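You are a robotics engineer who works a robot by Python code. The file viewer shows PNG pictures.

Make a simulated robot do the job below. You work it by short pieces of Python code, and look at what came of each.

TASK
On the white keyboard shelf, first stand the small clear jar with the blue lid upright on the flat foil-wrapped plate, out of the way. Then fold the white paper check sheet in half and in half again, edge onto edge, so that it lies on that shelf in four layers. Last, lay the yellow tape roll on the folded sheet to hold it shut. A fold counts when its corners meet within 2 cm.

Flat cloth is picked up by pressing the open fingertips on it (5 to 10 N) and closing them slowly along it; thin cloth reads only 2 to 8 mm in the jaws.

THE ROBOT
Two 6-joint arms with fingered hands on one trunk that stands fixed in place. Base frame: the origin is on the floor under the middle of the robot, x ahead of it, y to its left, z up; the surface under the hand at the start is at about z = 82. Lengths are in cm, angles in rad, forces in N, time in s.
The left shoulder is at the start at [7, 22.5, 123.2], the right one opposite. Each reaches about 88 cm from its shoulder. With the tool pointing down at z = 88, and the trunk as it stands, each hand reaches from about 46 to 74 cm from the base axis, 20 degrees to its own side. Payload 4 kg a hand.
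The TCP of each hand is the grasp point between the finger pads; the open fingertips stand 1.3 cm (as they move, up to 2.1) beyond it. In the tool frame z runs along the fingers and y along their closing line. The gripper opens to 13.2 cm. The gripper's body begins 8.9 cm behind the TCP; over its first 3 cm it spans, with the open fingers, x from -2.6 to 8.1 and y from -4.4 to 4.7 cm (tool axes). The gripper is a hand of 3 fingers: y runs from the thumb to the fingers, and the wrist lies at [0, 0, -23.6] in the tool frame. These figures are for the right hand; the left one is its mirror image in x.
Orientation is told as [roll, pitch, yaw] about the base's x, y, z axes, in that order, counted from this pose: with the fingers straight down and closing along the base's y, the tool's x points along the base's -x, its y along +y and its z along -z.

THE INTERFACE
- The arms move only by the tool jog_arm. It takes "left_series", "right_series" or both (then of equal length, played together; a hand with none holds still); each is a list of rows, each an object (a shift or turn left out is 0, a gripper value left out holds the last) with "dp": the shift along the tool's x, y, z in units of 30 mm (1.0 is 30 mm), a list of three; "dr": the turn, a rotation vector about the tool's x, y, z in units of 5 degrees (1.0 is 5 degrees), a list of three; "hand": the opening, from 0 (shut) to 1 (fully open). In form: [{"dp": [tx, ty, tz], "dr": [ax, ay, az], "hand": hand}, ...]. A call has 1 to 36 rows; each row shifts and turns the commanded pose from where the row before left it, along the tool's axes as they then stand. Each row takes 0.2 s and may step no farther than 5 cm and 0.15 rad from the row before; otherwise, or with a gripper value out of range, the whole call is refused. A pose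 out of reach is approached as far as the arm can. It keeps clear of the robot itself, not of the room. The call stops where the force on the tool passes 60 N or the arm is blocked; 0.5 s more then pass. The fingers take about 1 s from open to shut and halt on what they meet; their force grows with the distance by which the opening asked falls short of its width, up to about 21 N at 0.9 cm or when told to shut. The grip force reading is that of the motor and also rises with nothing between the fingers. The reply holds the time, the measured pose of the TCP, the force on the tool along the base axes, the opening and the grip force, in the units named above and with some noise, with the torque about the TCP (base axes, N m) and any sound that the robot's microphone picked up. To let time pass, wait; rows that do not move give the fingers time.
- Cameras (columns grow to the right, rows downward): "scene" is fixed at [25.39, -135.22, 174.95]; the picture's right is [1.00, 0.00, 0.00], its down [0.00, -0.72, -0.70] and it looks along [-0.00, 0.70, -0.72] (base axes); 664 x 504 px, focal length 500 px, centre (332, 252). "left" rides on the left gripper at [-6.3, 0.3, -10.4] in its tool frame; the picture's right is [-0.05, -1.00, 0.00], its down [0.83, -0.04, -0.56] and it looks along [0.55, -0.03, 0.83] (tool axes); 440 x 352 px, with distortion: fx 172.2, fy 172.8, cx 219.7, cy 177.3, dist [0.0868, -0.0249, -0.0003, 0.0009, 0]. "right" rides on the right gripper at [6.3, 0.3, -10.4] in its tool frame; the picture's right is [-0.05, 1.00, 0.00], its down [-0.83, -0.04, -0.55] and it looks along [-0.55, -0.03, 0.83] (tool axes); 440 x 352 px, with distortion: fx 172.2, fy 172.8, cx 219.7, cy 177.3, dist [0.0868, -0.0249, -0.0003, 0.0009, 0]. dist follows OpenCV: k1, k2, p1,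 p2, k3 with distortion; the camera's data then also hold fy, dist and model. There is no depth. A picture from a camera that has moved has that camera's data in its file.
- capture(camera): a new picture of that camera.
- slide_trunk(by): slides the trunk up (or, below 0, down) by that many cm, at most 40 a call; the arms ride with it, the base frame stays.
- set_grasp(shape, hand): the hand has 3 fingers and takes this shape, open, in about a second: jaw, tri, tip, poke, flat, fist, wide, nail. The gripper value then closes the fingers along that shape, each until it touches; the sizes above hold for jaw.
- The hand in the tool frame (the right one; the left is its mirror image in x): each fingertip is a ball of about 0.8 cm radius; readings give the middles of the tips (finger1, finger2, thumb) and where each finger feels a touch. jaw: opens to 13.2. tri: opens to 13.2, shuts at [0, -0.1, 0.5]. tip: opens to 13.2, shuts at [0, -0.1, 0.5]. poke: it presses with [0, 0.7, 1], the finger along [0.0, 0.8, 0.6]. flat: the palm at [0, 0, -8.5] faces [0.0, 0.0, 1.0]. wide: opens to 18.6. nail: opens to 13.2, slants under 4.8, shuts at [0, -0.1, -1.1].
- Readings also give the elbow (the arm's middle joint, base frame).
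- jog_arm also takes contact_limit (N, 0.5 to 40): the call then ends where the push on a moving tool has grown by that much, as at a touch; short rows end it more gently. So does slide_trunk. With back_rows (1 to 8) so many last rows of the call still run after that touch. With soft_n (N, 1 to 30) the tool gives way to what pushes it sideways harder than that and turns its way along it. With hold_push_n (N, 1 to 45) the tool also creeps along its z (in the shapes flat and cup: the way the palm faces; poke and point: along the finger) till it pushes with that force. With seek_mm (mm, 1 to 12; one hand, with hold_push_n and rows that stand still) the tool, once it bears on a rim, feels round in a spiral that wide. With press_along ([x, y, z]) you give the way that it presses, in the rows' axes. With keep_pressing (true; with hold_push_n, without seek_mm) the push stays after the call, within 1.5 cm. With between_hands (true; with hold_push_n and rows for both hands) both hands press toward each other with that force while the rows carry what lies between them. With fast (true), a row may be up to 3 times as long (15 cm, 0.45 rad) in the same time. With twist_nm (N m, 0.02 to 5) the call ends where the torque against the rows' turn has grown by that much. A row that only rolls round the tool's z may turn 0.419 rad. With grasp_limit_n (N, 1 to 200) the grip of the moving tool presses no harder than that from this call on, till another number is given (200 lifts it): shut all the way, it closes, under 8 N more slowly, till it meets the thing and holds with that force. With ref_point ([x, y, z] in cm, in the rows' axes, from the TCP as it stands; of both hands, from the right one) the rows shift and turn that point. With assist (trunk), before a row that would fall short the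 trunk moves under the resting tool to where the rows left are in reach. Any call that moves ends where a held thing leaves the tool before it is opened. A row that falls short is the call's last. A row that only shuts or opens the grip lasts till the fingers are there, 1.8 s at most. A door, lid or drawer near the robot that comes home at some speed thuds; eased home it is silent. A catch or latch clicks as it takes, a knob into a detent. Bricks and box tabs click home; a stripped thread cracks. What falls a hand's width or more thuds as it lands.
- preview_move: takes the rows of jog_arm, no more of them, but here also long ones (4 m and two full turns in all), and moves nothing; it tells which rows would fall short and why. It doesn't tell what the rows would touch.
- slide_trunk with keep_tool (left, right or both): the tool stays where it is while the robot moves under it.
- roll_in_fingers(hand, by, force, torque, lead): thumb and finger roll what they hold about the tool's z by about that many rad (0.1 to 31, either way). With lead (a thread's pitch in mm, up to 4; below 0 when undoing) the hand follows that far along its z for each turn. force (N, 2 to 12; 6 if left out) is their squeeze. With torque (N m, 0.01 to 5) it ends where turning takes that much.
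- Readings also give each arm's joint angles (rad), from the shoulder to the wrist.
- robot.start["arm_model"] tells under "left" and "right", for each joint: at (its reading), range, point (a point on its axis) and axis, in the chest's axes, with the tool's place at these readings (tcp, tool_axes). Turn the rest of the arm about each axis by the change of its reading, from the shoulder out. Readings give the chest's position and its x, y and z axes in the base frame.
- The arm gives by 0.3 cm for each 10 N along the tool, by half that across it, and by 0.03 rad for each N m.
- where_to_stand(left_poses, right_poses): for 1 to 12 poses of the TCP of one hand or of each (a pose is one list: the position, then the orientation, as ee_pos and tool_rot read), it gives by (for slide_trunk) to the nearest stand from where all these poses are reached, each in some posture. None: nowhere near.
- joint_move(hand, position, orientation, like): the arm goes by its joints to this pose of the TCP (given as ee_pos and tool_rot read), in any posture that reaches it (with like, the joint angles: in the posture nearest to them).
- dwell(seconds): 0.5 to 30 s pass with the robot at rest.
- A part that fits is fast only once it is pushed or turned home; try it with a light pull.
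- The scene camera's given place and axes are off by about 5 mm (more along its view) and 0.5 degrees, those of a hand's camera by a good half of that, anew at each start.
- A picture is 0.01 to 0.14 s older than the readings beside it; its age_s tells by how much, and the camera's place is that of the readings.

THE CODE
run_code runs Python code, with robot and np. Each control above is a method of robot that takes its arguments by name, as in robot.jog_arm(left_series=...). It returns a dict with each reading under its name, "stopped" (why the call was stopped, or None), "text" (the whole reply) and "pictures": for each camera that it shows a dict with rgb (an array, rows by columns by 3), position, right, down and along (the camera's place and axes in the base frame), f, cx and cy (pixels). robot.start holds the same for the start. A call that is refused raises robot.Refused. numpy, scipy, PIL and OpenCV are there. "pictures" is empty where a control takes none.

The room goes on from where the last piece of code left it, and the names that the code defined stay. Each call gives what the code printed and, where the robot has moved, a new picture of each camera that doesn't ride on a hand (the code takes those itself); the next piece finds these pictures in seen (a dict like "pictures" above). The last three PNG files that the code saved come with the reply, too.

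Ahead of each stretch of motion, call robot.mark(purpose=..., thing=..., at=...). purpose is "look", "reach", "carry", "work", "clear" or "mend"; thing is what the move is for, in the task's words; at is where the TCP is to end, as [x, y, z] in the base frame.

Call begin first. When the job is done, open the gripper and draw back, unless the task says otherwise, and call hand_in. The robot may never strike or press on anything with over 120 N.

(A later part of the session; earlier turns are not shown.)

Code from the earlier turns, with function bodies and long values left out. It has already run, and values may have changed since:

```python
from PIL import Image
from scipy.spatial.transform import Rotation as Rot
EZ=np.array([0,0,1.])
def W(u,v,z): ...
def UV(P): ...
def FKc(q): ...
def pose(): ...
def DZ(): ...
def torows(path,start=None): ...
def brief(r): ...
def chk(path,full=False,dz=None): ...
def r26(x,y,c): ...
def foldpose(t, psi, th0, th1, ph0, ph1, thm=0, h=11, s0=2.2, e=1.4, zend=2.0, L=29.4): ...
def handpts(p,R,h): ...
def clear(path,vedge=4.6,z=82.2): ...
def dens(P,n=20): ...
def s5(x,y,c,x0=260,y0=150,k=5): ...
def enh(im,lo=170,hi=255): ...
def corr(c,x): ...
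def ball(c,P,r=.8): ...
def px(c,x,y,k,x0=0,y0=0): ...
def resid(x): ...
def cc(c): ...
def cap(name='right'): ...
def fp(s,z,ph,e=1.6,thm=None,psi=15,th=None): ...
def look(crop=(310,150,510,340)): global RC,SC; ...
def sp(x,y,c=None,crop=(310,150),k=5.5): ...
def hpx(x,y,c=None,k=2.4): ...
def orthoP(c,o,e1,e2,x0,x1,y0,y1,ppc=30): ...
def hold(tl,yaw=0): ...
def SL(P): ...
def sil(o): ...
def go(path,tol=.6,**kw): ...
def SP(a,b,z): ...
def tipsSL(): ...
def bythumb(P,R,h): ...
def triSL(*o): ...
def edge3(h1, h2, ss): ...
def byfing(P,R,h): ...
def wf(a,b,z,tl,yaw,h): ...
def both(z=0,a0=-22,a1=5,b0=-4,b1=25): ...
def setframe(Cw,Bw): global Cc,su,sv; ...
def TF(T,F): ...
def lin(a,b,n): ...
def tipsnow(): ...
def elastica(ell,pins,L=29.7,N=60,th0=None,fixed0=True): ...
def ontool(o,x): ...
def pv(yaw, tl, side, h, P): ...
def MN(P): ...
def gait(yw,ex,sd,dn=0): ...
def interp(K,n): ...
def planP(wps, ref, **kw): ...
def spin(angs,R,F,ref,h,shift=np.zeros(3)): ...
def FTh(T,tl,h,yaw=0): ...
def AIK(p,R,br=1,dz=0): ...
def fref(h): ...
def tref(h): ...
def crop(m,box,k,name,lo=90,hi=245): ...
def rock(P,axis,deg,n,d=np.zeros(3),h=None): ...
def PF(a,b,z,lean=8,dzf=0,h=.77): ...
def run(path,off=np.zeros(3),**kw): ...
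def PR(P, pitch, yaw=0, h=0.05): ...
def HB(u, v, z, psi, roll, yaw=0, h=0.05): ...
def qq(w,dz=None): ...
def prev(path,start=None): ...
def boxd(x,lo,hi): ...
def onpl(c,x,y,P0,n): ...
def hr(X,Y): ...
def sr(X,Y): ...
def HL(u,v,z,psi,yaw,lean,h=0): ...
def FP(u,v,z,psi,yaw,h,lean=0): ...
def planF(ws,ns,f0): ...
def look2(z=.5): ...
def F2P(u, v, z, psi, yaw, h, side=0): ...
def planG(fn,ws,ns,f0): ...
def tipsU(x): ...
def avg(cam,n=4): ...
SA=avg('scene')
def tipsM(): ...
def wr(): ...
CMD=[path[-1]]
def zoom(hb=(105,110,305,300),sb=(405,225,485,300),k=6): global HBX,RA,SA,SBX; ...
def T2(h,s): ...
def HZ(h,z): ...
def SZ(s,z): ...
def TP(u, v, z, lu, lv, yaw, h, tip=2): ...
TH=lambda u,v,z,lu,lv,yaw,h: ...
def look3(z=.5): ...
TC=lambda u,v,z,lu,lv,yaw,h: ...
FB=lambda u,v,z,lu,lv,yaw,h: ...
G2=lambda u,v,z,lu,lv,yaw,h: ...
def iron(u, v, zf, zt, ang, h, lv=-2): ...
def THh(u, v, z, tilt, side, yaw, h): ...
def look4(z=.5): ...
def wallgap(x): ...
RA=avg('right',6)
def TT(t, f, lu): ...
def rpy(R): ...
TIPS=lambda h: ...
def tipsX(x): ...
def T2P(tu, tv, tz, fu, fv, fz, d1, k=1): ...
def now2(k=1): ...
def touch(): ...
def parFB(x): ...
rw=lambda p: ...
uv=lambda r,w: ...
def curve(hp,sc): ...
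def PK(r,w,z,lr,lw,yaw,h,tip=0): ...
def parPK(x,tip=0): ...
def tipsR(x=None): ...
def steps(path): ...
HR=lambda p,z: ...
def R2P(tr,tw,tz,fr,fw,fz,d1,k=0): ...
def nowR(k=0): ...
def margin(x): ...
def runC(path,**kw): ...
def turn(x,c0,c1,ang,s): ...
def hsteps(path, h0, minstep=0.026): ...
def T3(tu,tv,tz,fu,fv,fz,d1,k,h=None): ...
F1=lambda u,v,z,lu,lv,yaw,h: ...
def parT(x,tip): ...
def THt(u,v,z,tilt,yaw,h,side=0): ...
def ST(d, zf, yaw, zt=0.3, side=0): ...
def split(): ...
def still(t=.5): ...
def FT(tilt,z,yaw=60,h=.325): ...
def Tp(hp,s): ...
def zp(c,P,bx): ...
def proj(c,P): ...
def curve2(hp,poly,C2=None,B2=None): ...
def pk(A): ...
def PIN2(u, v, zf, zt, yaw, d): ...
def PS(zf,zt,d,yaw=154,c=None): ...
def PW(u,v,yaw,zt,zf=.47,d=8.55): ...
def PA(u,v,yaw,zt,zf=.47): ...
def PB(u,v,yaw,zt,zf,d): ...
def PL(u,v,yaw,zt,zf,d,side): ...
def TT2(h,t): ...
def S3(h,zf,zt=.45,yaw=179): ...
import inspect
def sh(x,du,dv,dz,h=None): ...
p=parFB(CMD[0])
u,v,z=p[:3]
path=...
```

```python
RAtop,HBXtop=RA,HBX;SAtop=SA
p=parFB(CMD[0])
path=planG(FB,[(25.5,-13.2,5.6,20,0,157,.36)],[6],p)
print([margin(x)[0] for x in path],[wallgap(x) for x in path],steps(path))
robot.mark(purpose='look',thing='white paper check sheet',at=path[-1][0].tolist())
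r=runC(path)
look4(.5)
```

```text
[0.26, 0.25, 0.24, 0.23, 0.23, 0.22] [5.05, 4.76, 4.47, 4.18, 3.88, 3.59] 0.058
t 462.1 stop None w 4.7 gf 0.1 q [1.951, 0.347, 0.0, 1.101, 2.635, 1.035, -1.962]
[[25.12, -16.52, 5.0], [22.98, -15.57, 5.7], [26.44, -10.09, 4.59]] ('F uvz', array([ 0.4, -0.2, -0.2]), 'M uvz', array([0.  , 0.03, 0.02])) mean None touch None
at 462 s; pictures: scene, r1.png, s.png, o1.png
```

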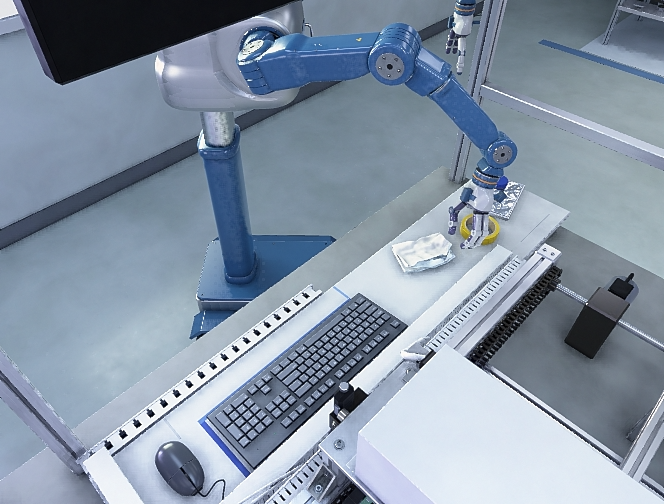

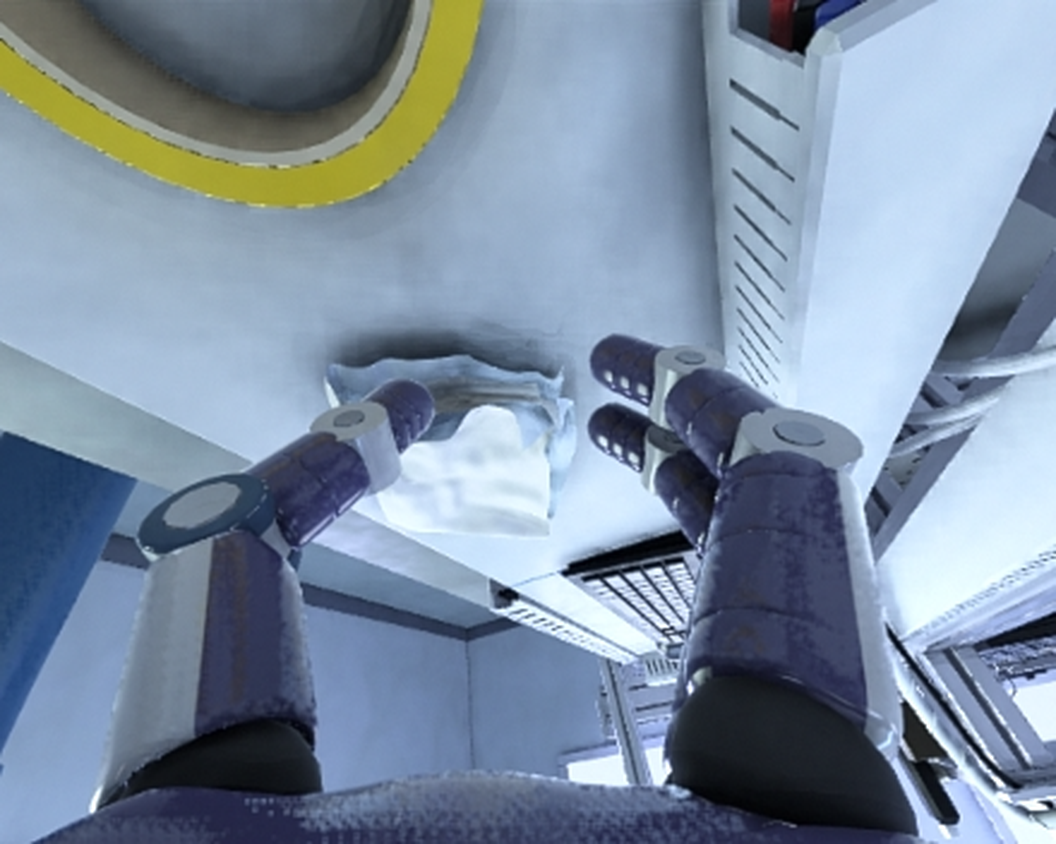

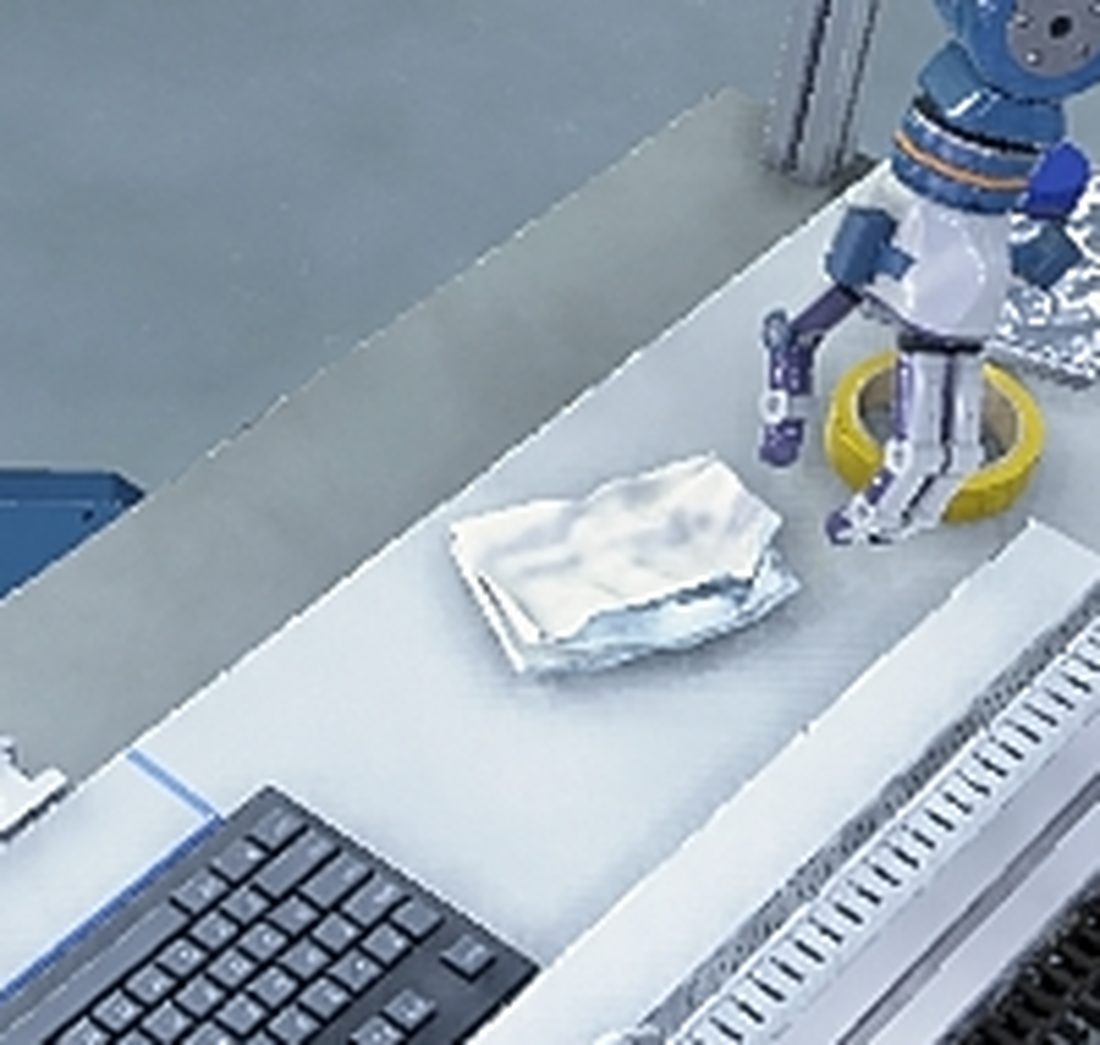

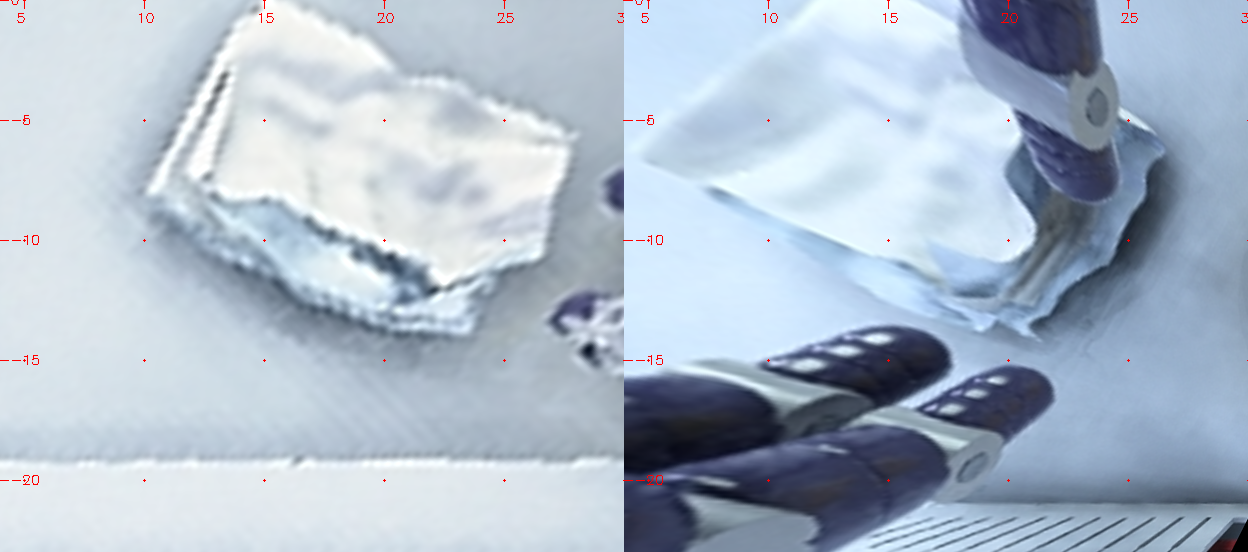

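```python
zoom((180,138,250,208),(415,232,465,277),14);crop(RA['m'],(180,138,250,208),14,'c1.png',90,250)
```

```text
at 462 s; pictures: c2.png, c1.png
```

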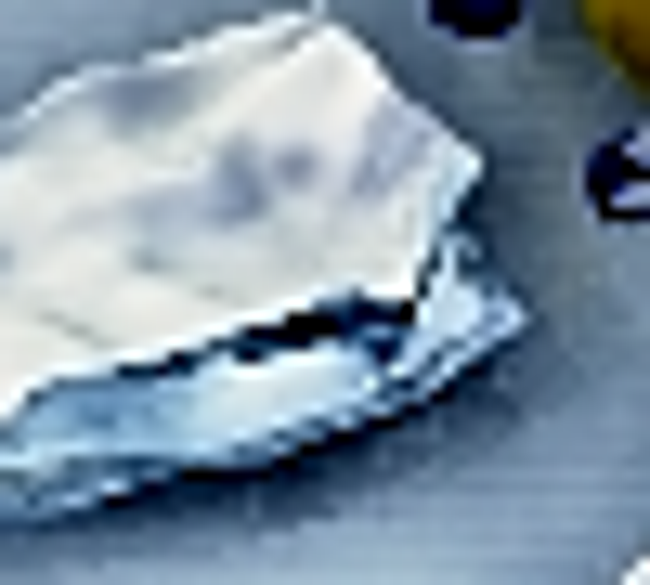

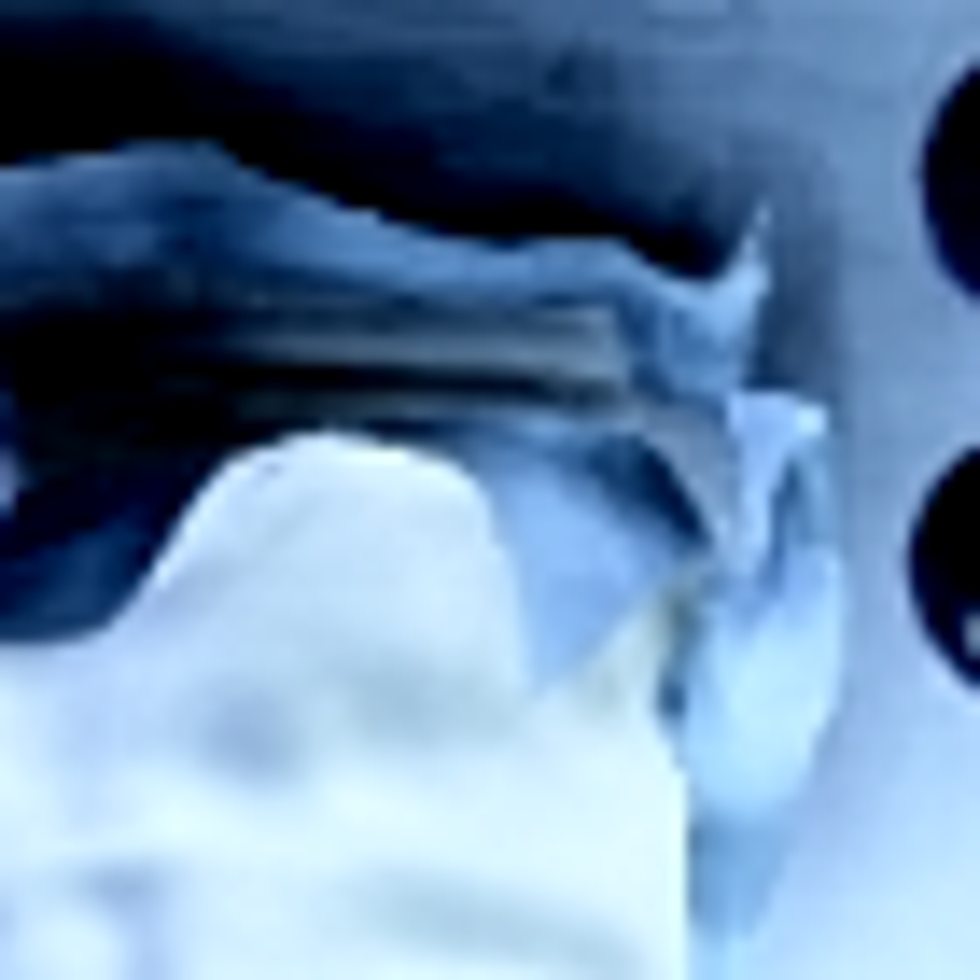

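```python
for n,h,t in [('A',(765,205),(762,228)),('A1',(610,312),(595,305)),('D',(535,692),(440,600)),('hinge r',(700,560),(700,620)),('hinge l',(470,480),(415,375)),('L1 crest',(700,285),(690,290)),('L1 b',(610,240),(595,240)),('L4 bulge',(330,435),(250,300)),('L3 a',(630,430),(585,420))]:
    print(n,TT2(h,t))
for s in [(450,240),(485,290),(415,315),(520,320),(480,165)]:
    print(s,[ (h,T2(h,s)) for h in [(825,410),(730,395),(535,692),(765,205)]])
def enh(C,box,k,name):
    m=C['m'][box[1]:box[3],box[0]:box[2]].astype(np.float32)
    import cv2
    big=cv2.resize(m,None,fx=k,fy=k,interpolation=cv2.INTER_LANCZOS4)
    g=big.mean(2);br=big[...,2]-big[...,0]
    nz=lambda a,lo,hi:np.clip((a-lo)/(hi-lo)*255,0,255).astype(np.uint8)
    a=nz(big,*np.percentile(big,[1,99.5]));b=np.repeat(nz(br,*np.percentile(br,[1,99]))[...,None],3,2)
    Image.fromarray(np.hstack([a,b])).save(name)
enh(RA,(205,148,245,198),18,'e1.png');enh(RAtop,(195,125,235,175),18,'e2.png');enh(SA,(432,240,460,270),26,'e3.png')
```

```text
A ([22.54, -14.45, 1.67], 0.05)
A1 ([22.73, -13.27, 2.2], 0.06)
D ([22.28, -12.07, 4.64], 0.04)
hinge r ([20.61, -13.0, 2.84], 0.1)
hinge l ([23.28, -12.29, 3.6], 0.1)
L1 crest ([22.51, -13.87, 2.09], 0.06)
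L1 b ([23.02, -13.44, 1.86], 0.04)
L4 bulge ([24.09, -11.66, 3.53], 0.04)
L3 a ([22.27, -13.04, 2.86], 0.0)
(450, 240) [((825, 410), (array([ 21.6, -13.6,   3.1]), 0.75)), ((730, 395), (array([ 21.9, -13.2,   2.8]), 0.54)), ((535, 692), (array([ 21.5, -12.3,   3.8]), 0.65)), ((765, 205), (array([ 22.6, -13.4,   2.1]), 1.05))]
(485, 290) [((825, 410), (array([ 21.5, -14.1,   2.8]), 0.19)), ((730, 395), (array([ 21.8, -13.7,   2.5]), 0.03)), ((535, 692), (array([ 21.4, -12.8,   3.5]), 1.23)), ((765, 205), (array([ 22.4, -13.9,   1.7]), 0.49))]
(415, 315) [((825, 410), (array([ 20.5, -13.6,   2.1]), 0.54)), ((730, 395), (array([ 20.8, -13.2,   1.8]), 0.3)), ((535, 692), (array([ 20.3, -12.2,   2.8]), 0.99)), ((765, 205), (array([ 21.5, -13.4,   1. ]), 0.86))]
(520, 320) [((825, 410), (array([ 21.5, -14.5,   2.6]), 0.25)), ((730, 395), (array([ 21.8, -14.1,   2.3]), 0.47)), ((535, 692), (array([ 21.4, -13.3,   3.4]), 1.66)), ((765, 205), (array([ 22.4, -14.3,   1.6]), 0.05))]
(480, 165) [((825, 410), (array([ 22.7, -13.5,   4.2]), 0.99)), ((730, 395), (array([ 23. , -13.2,   3.9]), 0.8)), ((535, 692), (array([ 22.5, -12.4,   4.7]), 0.29)), ((765, 205), (array([ 23.6, -13.4,   3.3]), 1.27))]
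at 462 s; pictures: e1.png, e2.png, e3.png
```

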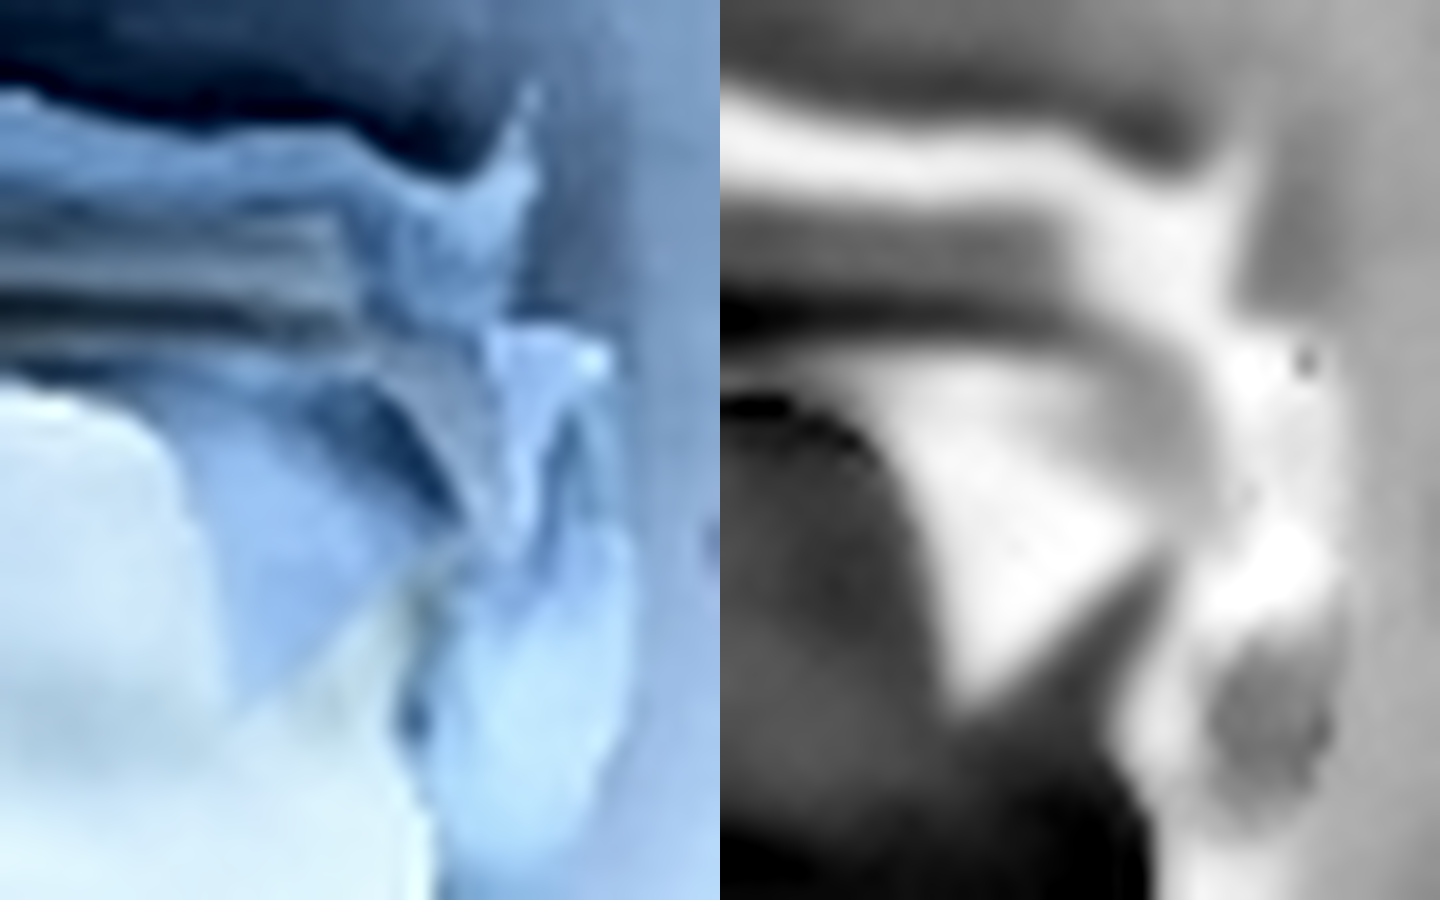

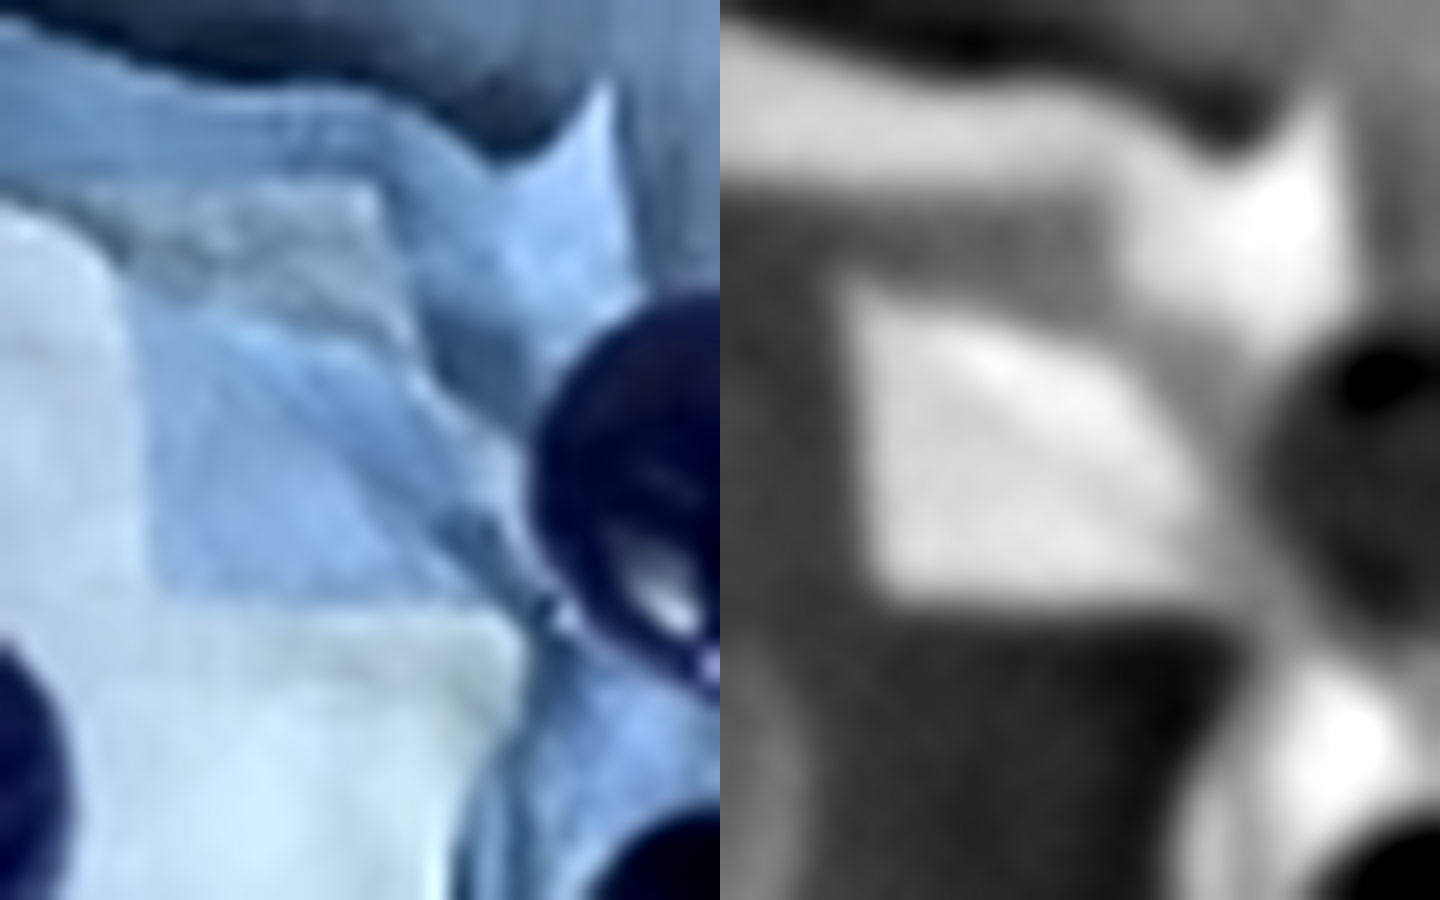

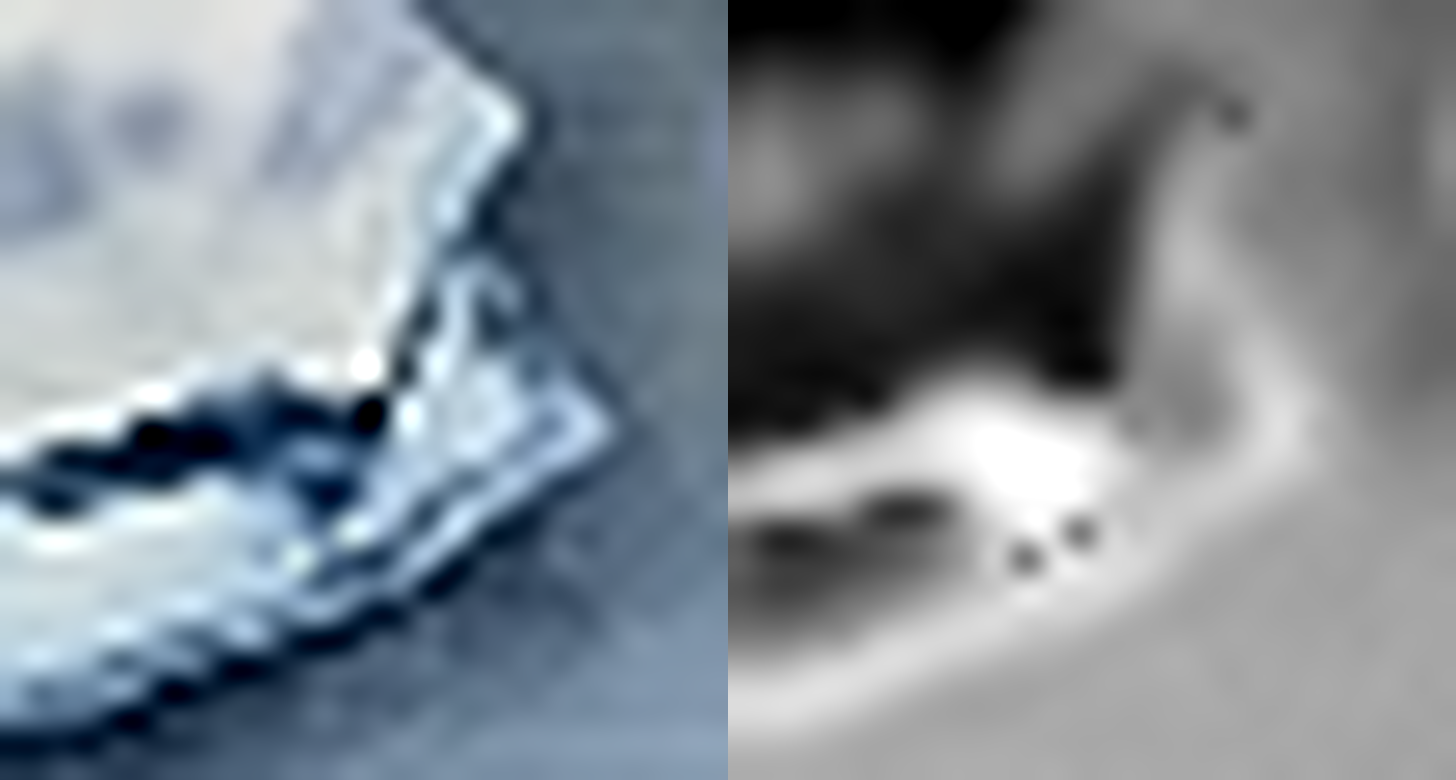

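```python
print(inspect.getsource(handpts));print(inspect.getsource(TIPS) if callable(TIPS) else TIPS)
x=FB(0,0,0,0,0,180,.12);P=handpts(*x);print(np.round(P[P[:,2]<82.15+6]-[0,0,82.15,0],2))
# crest and others
for n,h,s in [('crest',(738,565),(450,245)),('tip2',(825,410),(490,300))]: print(n,T2(h,s))
print('cam',UV(np.array(RA['position']))-[0,0,82.15] if 'position' in RA else RA.keys())
print('free end',[TT2(h,t) for h,t in [((190,145),(200,130)),((60,642),(0,490))]])
```

```text
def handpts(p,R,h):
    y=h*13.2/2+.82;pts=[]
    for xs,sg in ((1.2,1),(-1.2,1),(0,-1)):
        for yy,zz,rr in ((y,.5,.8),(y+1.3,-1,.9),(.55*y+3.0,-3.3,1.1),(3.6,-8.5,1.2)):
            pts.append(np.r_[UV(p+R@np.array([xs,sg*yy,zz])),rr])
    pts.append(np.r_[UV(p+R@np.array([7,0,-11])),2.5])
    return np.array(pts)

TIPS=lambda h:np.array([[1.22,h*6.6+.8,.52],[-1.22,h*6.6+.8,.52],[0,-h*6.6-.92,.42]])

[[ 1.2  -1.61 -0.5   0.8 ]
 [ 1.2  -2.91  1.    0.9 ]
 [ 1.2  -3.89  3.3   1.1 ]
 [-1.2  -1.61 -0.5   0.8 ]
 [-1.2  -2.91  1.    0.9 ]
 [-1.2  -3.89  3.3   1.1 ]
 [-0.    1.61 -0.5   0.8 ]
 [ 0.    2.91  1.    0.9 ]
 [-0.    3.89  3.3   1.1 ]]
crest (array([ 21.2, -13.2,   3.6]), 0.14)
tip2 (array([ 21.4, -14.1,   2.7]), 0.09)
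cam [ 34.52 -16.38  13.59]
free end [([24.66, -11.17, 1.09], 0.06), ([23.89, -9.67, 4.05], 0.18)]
at 462 s; pictures: none, as the robot has not moved
```

```python
def F1(tu,tv,tz,fu,fv,fz,side):
    # thumb and finger1 placed; wrist leans 'side' deg toward finger1's side
    T=W(tu,tv,82.15+tz);F=W(fu,fv,82.15+fz);w=F-T;d=np.linalg.norm(w)
    y=np.sqrt(d*d-1.22**2-.01);h=(y-1.72)/13.2;b=np.array([1.22,y,.1])/d;w=w/d
    def fr(a,z):
        z=z-(z@a)*a;z/=np.linalg.norm(z);return np.c_[a,z,np.cross(a,z)]
    R0=fr(w,-EZ)@fr(b,np.array([0,0,1.])).T
    R=Rot.from_rotvec(w*np.radians(side)).as_matrix()@R0
    if side and (R[:,0]@EZ)*side>(R0[:,0]@EZ)*side: R=Rot.from_rotvec(-w*np.radians(side)).as_matrix()@R0
    return (T-R@np.array([0,-h*6.6-.92,.42]),R,h)
xa=F1(22.85,-7.9,.5,22.9,-10.45,.95,3);xb=F1(22.85,-7.9,.5,22.95,-13.5,.72,22)
for x in (xa,xb): print(np.round(parFB(x),2),tipsX(x).round(2).tolist(),margin(x),wallgap(x))
pa=np.array(parFB(xa));p=np.array(parFB(CMD[0]))
up=lambda p,dz:p+[0,0,dz,0,0,0,0]
mid=(p+pa)/2;mid[2]=6.9
path=planG(FB,[mid,up(pa,5.4),up(pa,3.2),up(pa,1.2),up(pa,.35),pa],[3,3,3,3,2,2],p)
for x in path: print(tipsX(x).round(1).tolist(),round(x[2],2),margin(x)[0])
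print(steps(path))
```

```text
[ 22.33  -8.85   1.16   2.78  12.27 152.79   0.04] [[22.9, -10.45, 0.95], [20.73, -9.35, 0.82], [22.85, -7.9, 0.5]] (0.79, 1.89) 8.08
[ 22.51 -10.6    1.27  21.95   3.58 168.21   0.28] [[22.95, -13.5, 0.72], [20.73, -12.97, 1.58], [22.85, -7.9, 0.5]] (0.41, 2.46) 4.88
[[24.8, -15.6, 5.9], [22.7, -14.6, 6.5], [26.0, -9.8, 5.4]] 0.31 0.29
[[24.4, -14.5, 6.4], [22.3, -13.5, 6.9], [25.4, -9.4, 5.9]] 0.25 0.37
[[24.0, -13.5, 6.6], [21.9, -12.5, 6.9], [24.7, -9.1, 6.1]] 0.2 0.47
[[23.6, -12.3, 6.6], [21.4, -11.2, 6.7], [24.0, -8.6, 6.1]] 0.14 0.62
[[23.1, -11.0, 6.5], [20.9, -9.9, 6.5], [23.2, -8.1, 6.0]] 0.07 0.65
[[22.9, -10.5, 6.4], [20.7, -9.3, 6.2], [22.8, -7.9, 5.9]] 0.04 0.62
[[22.9, -10.5, 5.8], [20.7, -9.3, 5.7], [22.8, -7.9, 5.4]] 0.04 0.64
[[22.9, -10.5, 5.0], [20.7, -9.3, 4.9], [22.8, -7.9, 4.5]] 0.04 0.66
[[22.9, -10.5, 4.2], [20.7, -9.3, 4.0], [22.8, -7.9, 3.7]] 0.04 0.69
[[22.9, -10.5, 3.4], [20.7, -9.3, 3.3], [22.8, -7.9, 3.0]] 0.04 0.71
[[22.9, -10.5, 2.7], [20.7, -9.3, 2.6], [22.8, -7.9, 2.3]] 0.04 0.73
[[22.9, -10.5, 2.2], [20.7, -9.3, 2.0], [22.8, -7.9, 1.7]] 0.04 0.75
[[22.9, -10.5, 1.7], [20.7, -9.3, 1.5], [22.8, -7.9, 1.2]] 0.04 0.77
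[[22.9, -10.5, 1.3], [20.7, -9.3, 1.2], [22.8, -7.9, 0.8]] 0.04 0.78
[[22.9, -10.5, 1.1], [20.7, -9.3, 0.9], [22.8, -7.9, 0.6]] 0.04 0.79
[[22.9, -10.5, 1.0], [20.7, -9.3, 0.8], [22.8, -7.9, 0.5]] 0.04 0.79
0.078
at 462 s; pictures: none, as the robot has not moved
```

```python
RAside,HBXside=RA,HBX
robot.mark(purpose='mend',thing='white paper check sheet',at=path[-1][0].tolist())
rest=path[12:]
r=runC(path[:12])
look4(.5);zoom((170,105,270,195),(415,232,465,277),10);crop(RA['m'],(170,105,270,195),10,'c1.png',50,245);Image.open('r1.png').save('r1b.png')
```

```text
t 464.8 stop None w 0.54 gf 0.2 q [2.208, 0.611, 0.0, 1.726, 1.894, 0.461, -1.271]
[[22.77, -10.45, 2.0], [20.62, -9.36, 1.8], [22.74, -8.02, 1.49]] ('F uvz', array([-0.6,  0.6,  0.4]), 'M uvz', array([-0.01, -0.01,  0.  ])) mean None touch None
at 465 s; pictures: scene, c2.png, c1.png, r1b.png
```

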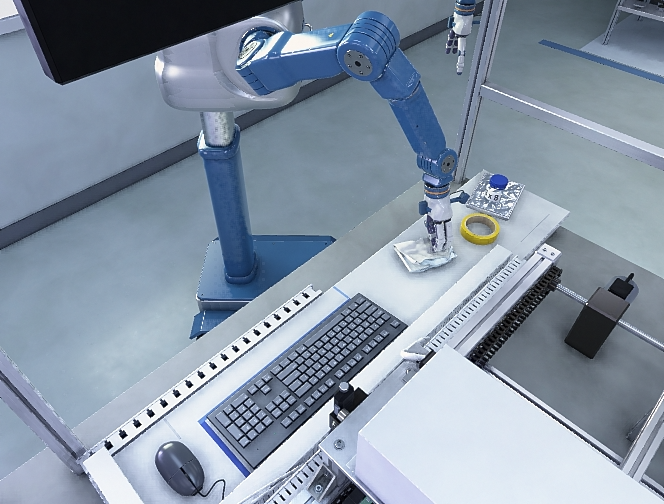

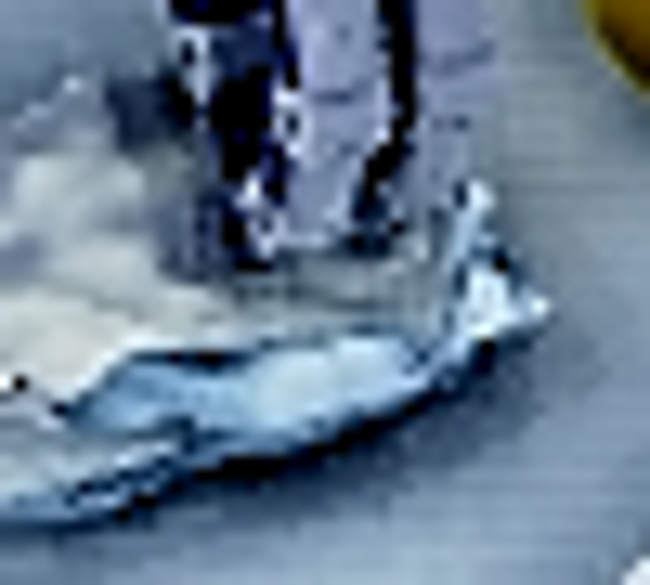

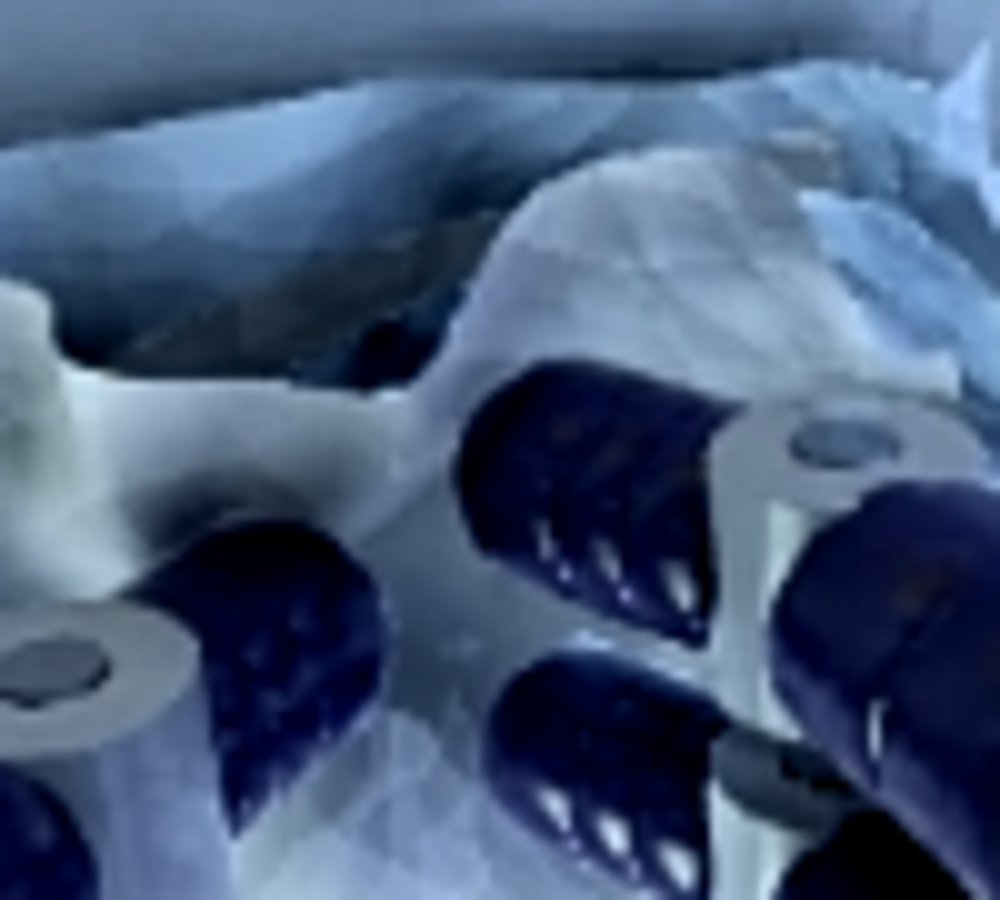

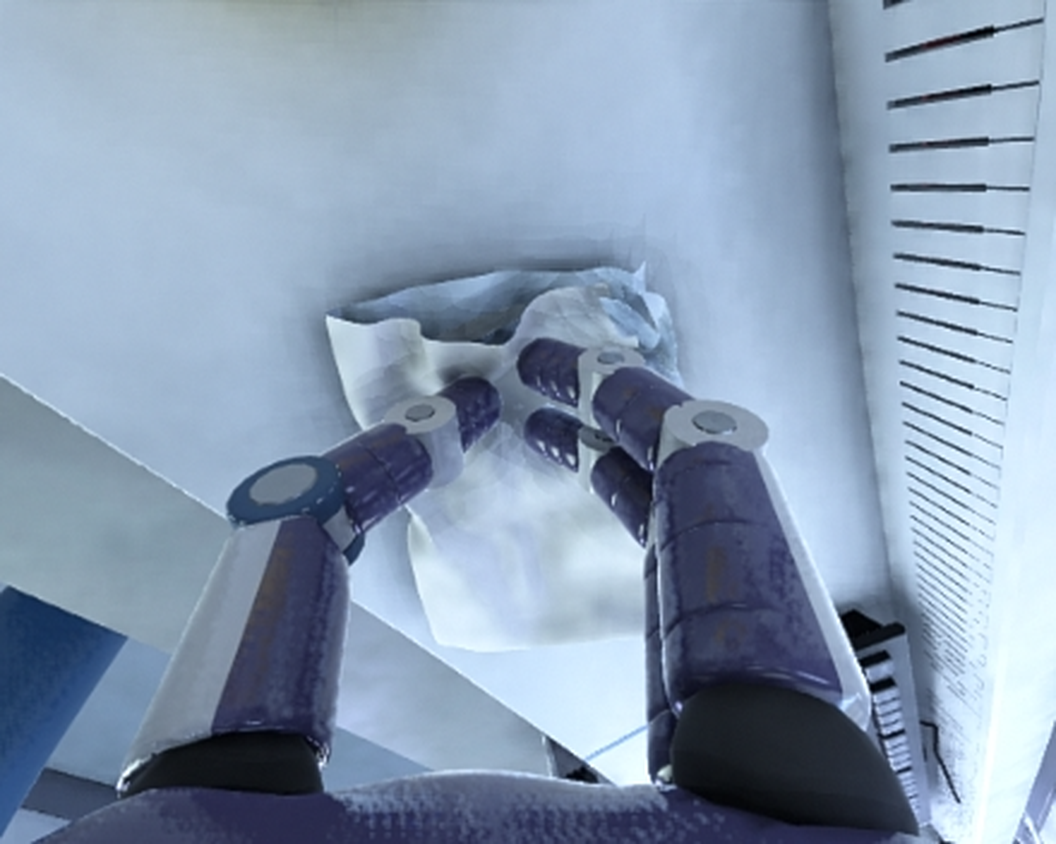

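```python
r=runC(rest)
look4(.5);zoom((205,90,305,180),(415,232,465,277),10);crop(RA['m'],(205,90,305,180),10,'c1.png',70,250);Image.open('r1.png').save('r1b.png')
```

```text
t 466.3 stop None w 0.44 gf 0.0 q [2.18, 0.599, 0.0, 1.716, 1.894, 0.438, -1.258]
[[22.93, -10.52, 1.34], [20.75, -9.26, 1.25], [22.81, -8.12, 1.03]] ('F uvz', array([ 1.1,  0.9, 12.1]), 'M uvz', array([ 0.13, -0.01,  0.01])) mean None touch None
at 466 s; pictures: scene, c2.png, c1.png, r1b.png
```

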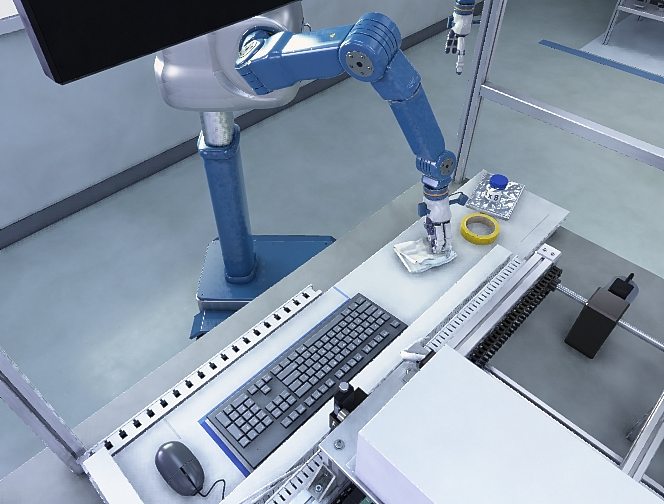

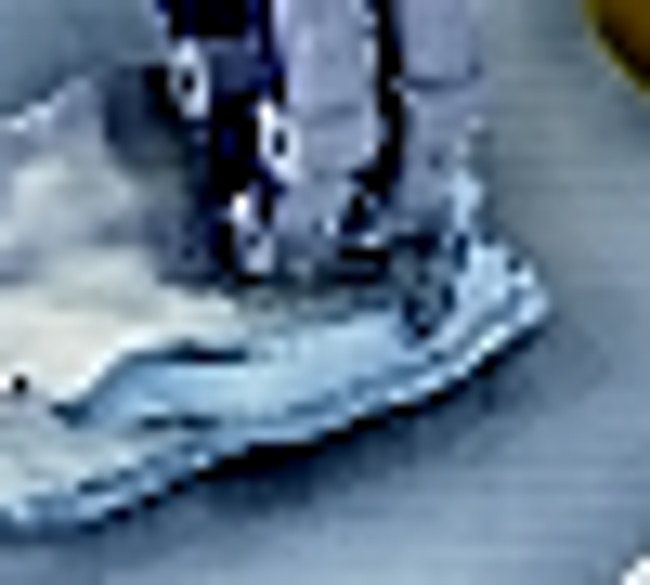

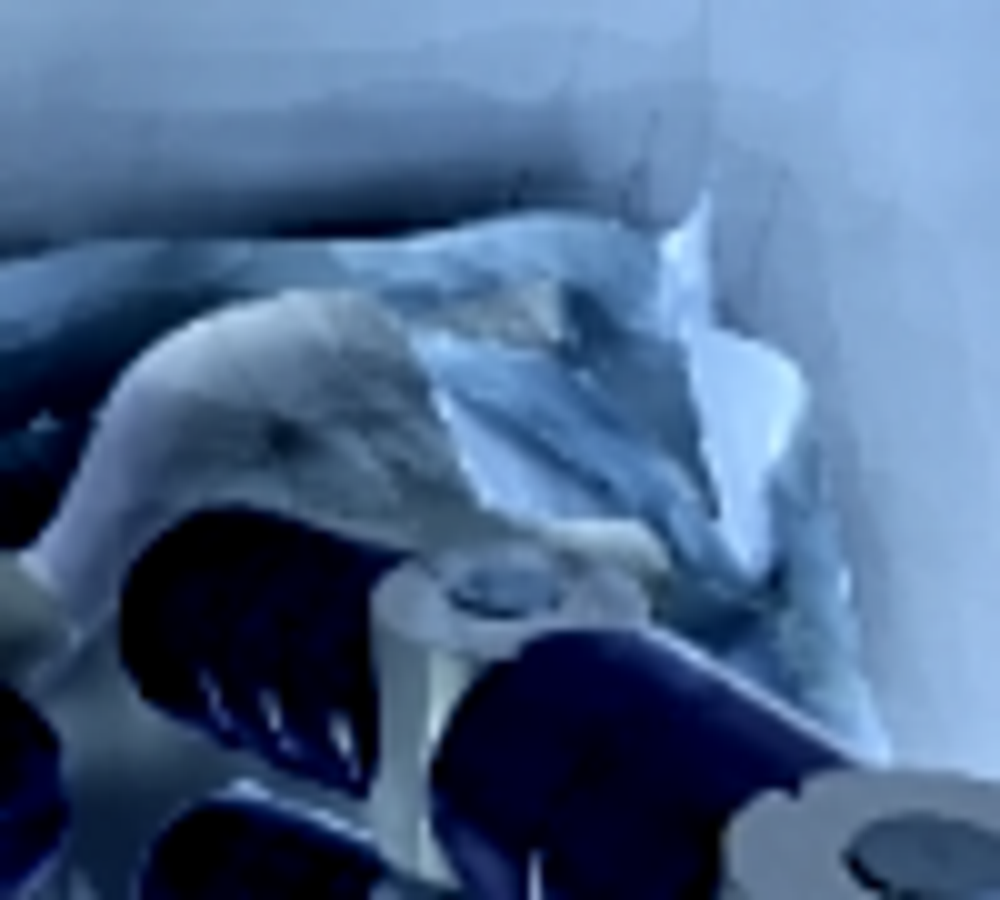

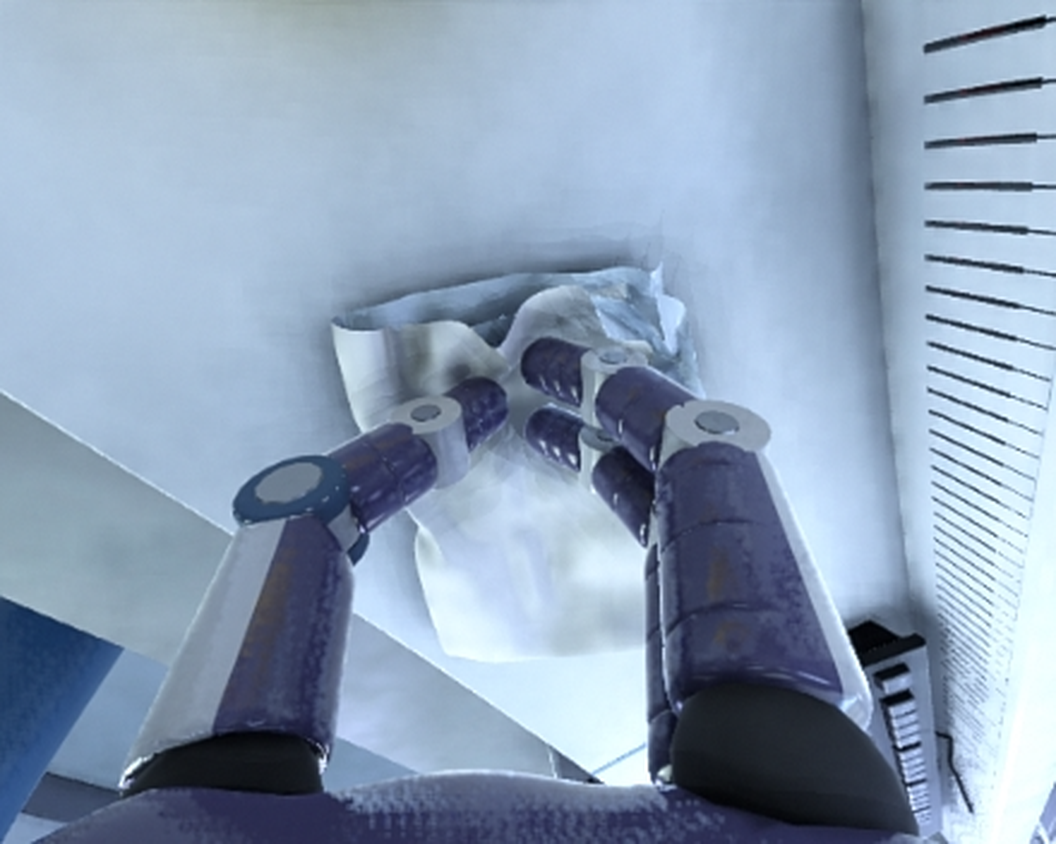

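```python
for n,h,s in [('A',(708,190),(548,300)),('Dp',(690,335),(520,275)),('Dp',(690,335),(505,265)),('crest',(750,580),(482,243)),('D',(490,505),(465,175)),('out',(805,385),(505,300))]: print(n,T2(h,s))
for n,h in [('A',(708,190)),('A1',(555,283)),('Dp',(690,335)),('base',(565,355)),('crest',(750,580)),('D',(490,505)),('hl',(405,320)),('hr',(665,555)),('bulge',(290,290))]:
    print(n,[HZ(h,z).tolist() for z in (.5,1,1.5,2,2.5,3)])
```

```text
A (array([ 23.7, -14.3,   1.1]), 0.13)
Dp (array([ 23.3, -13.7,   1.8]), 0.05)
Dp (array([ 23.2, -13.5,   1.9]), 0.21)
crest (array([ 22.3, -13.2,   3. ]), 0.03)
D (array([ 23.6, -11.9,   3. ]), 0.05)
out (array([ 22.5, -14.1,   1.9]), 0.22)
A [[23.5, -14.6], [23.7, -14.5], [23.9, -14.3], [24.1, -14.1], [24.3, -13.9], [24.5, -13.7]]
A1 [[23.6, -13.5], [23.8, -13.3], [24.0, -13.2], [24.2, -13.1], [24.4, -12.9], [24.6, -12.8]]
Dp [[22.7, -14.2], [22.9, -14.0], [23.1, -13.9], [23.4, -13.7], [23.6, -13.5], [23.9, -13.3]]
base [[23.1, -13.3], [23.3, -13.2], [23.5, -13.1], [23.7, -12.9], [24.0, -12.8], [24.2, -12.7]]
crest [[20.6, -14.0], [20.9, -13.8], [21.2, -13.6], [21.6, -13.5], [21.9, -13.3], [22.2, -13.1]]
D [[22.4, -12.4], [22.6, -12.3], [22.9, -12.2], [23.1, -12.1], [23.4, -12.0], [23.7, -11.9]]
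hl [[23.9, -12.4], [24.1, -12.4], [24.3, -12.3], [24.5, -12.2], [24.7, -12.1], [24.9, -12.0]]
hr [[21.2, -13.4], [21.5, -13.3], [21.8, -13.2], [22.1, -13.0], [22.4, -12.9], [22.7, -12.7]]
bulge [[24.6, -11.8], [24.7, -11.8], [24.9, -11.7], [25.1, -11.6], [25.2, -11.6], [25.4, -11.5]]
at 466 s; pictures: none, as the robot has not moved
```

```python
T0=(22.85,-7.9,.55)
G=lambda fu,fv,fz,side:F1(*T0,fu,fv,fz,side)
for a in [(23.6,-10.75,1.3,10),(23.95,-11.9,1.15,20),(24.35,-13.2,.85,25)]:
    x=G(*a);print(np.round(parFB(x),2),tipsX(x).round(2).tolist(),margin(x),wallgap(x))
path=planG(G,[(23.3,-10.55,1.3,6),(23.65,-11.1,1.3,12)],[2,2],(22.9,-10.45,.95,3))
print([round(x[2],3) for x in path],steps(path))
```

```text
[ 22.66  -9.13   1.41   5.72  18.08 169.98   0.08] [[23.6, -10.75, 1.3], [21.2, -10.31, 1.4], [22.85, -7.9, 0.55]] (0.75, 1.61) 8.09
[ 22.95  -9.79   1.47  16.91  14.28 177.24   0.17] [[23.95, -11.9, 1.15], [21.61, -11.7, 1.82], [22.85, -7.9, 0.55]] (0.78, 2.07) 6.87
[ 23.23 -10.53   1.38  22.99  10.65 182.56   0.28] [[24.35, -13.2, 0.85], [22.11, -13.22, 1.82], [22.85, -7.9, 0.55]] (0.59, 2.28) 5.57
[np.float64(0.049), np.float64(0.06), np.float64(0.078), np.float64(0.109)] 0.114
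at 466 s; pictures: none, as the robot has not moved
```

```python
def Gh(ang,h,fz,side,T=None):
    T=T or T0
    y=13.2*h+1.72;d=np.sqrt(y*y+1.22**2+.01-(fz-T[2])**2);a=np.radians(ang)
    x=F1(*T,T[0]+d*np.sin(a),T[1]-d*np.cos(a),fz,side);return (x[0],x[1],h)
h0=float(CMD[0][2])
path=[Gh(3,h0,1.1,4),Gh(7,h0,1.22,6),Gh(11.5,h0,1.25,8),Gh(15,.1,1.3,12),Gh(16,.15,1.3,16)]
for x in path: print(tipsX(x).round(2).tolist(),margin(x))
robot.mark(purpose='mend',thing='white paper check sheet',at=path[-1][0].tolist())
r=runC(path)
look4(.5);zoom((185,100,285,190),(415,232,465,277),10);crop(RA['m'],(185,100,285,190),10,'c1.png',70,250);Image.open('r1.png').save('r1b.png')
```

```text
[[22.98, -10.43, 1.1], [20.78, -9.4, 0.96], [22.85, -7.9, 0.55]] (0.77, 1.74)
[[23.15, -10.38, 1.22], [20.89, -9.5, 1.1], [22.85, -7.9, 0.55]] (0.73, 1.56)
[[23.35, -10.34, 1.25], [21.02, -9.62, 1.19], [22.85, -7.9, 0.55]] (0.72, 1.49)
[[23.68, -10.98, 1.3], [21.28, -10.6, 1.52], [22.85, -7.9, 0.55]] (0.79, 1.71)
[[23.9, -11.58, 1.3], [21.52, -11.36, 1.76], [22.85, -7.9, 0.55]] (0.84, 1.89)
Traceback (most recent call last):
  File "code350", line 9, in <module>
    r=runC(path)
  File "code232", line 3, in runC
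    if m<.03 or steps(path)>.148: raise Exception('margin %.2f step %.3f'%(m,steps(path)))
                                  ^^^^^^^^^^^^^^^^^^^^^^^^^^^^^^^^^^^^^^^^^^^^^^^^^^^^^^^^
Exception: margin 0.72 step 0.189
at 466 s; pictures: none, as the robot has not moved
```

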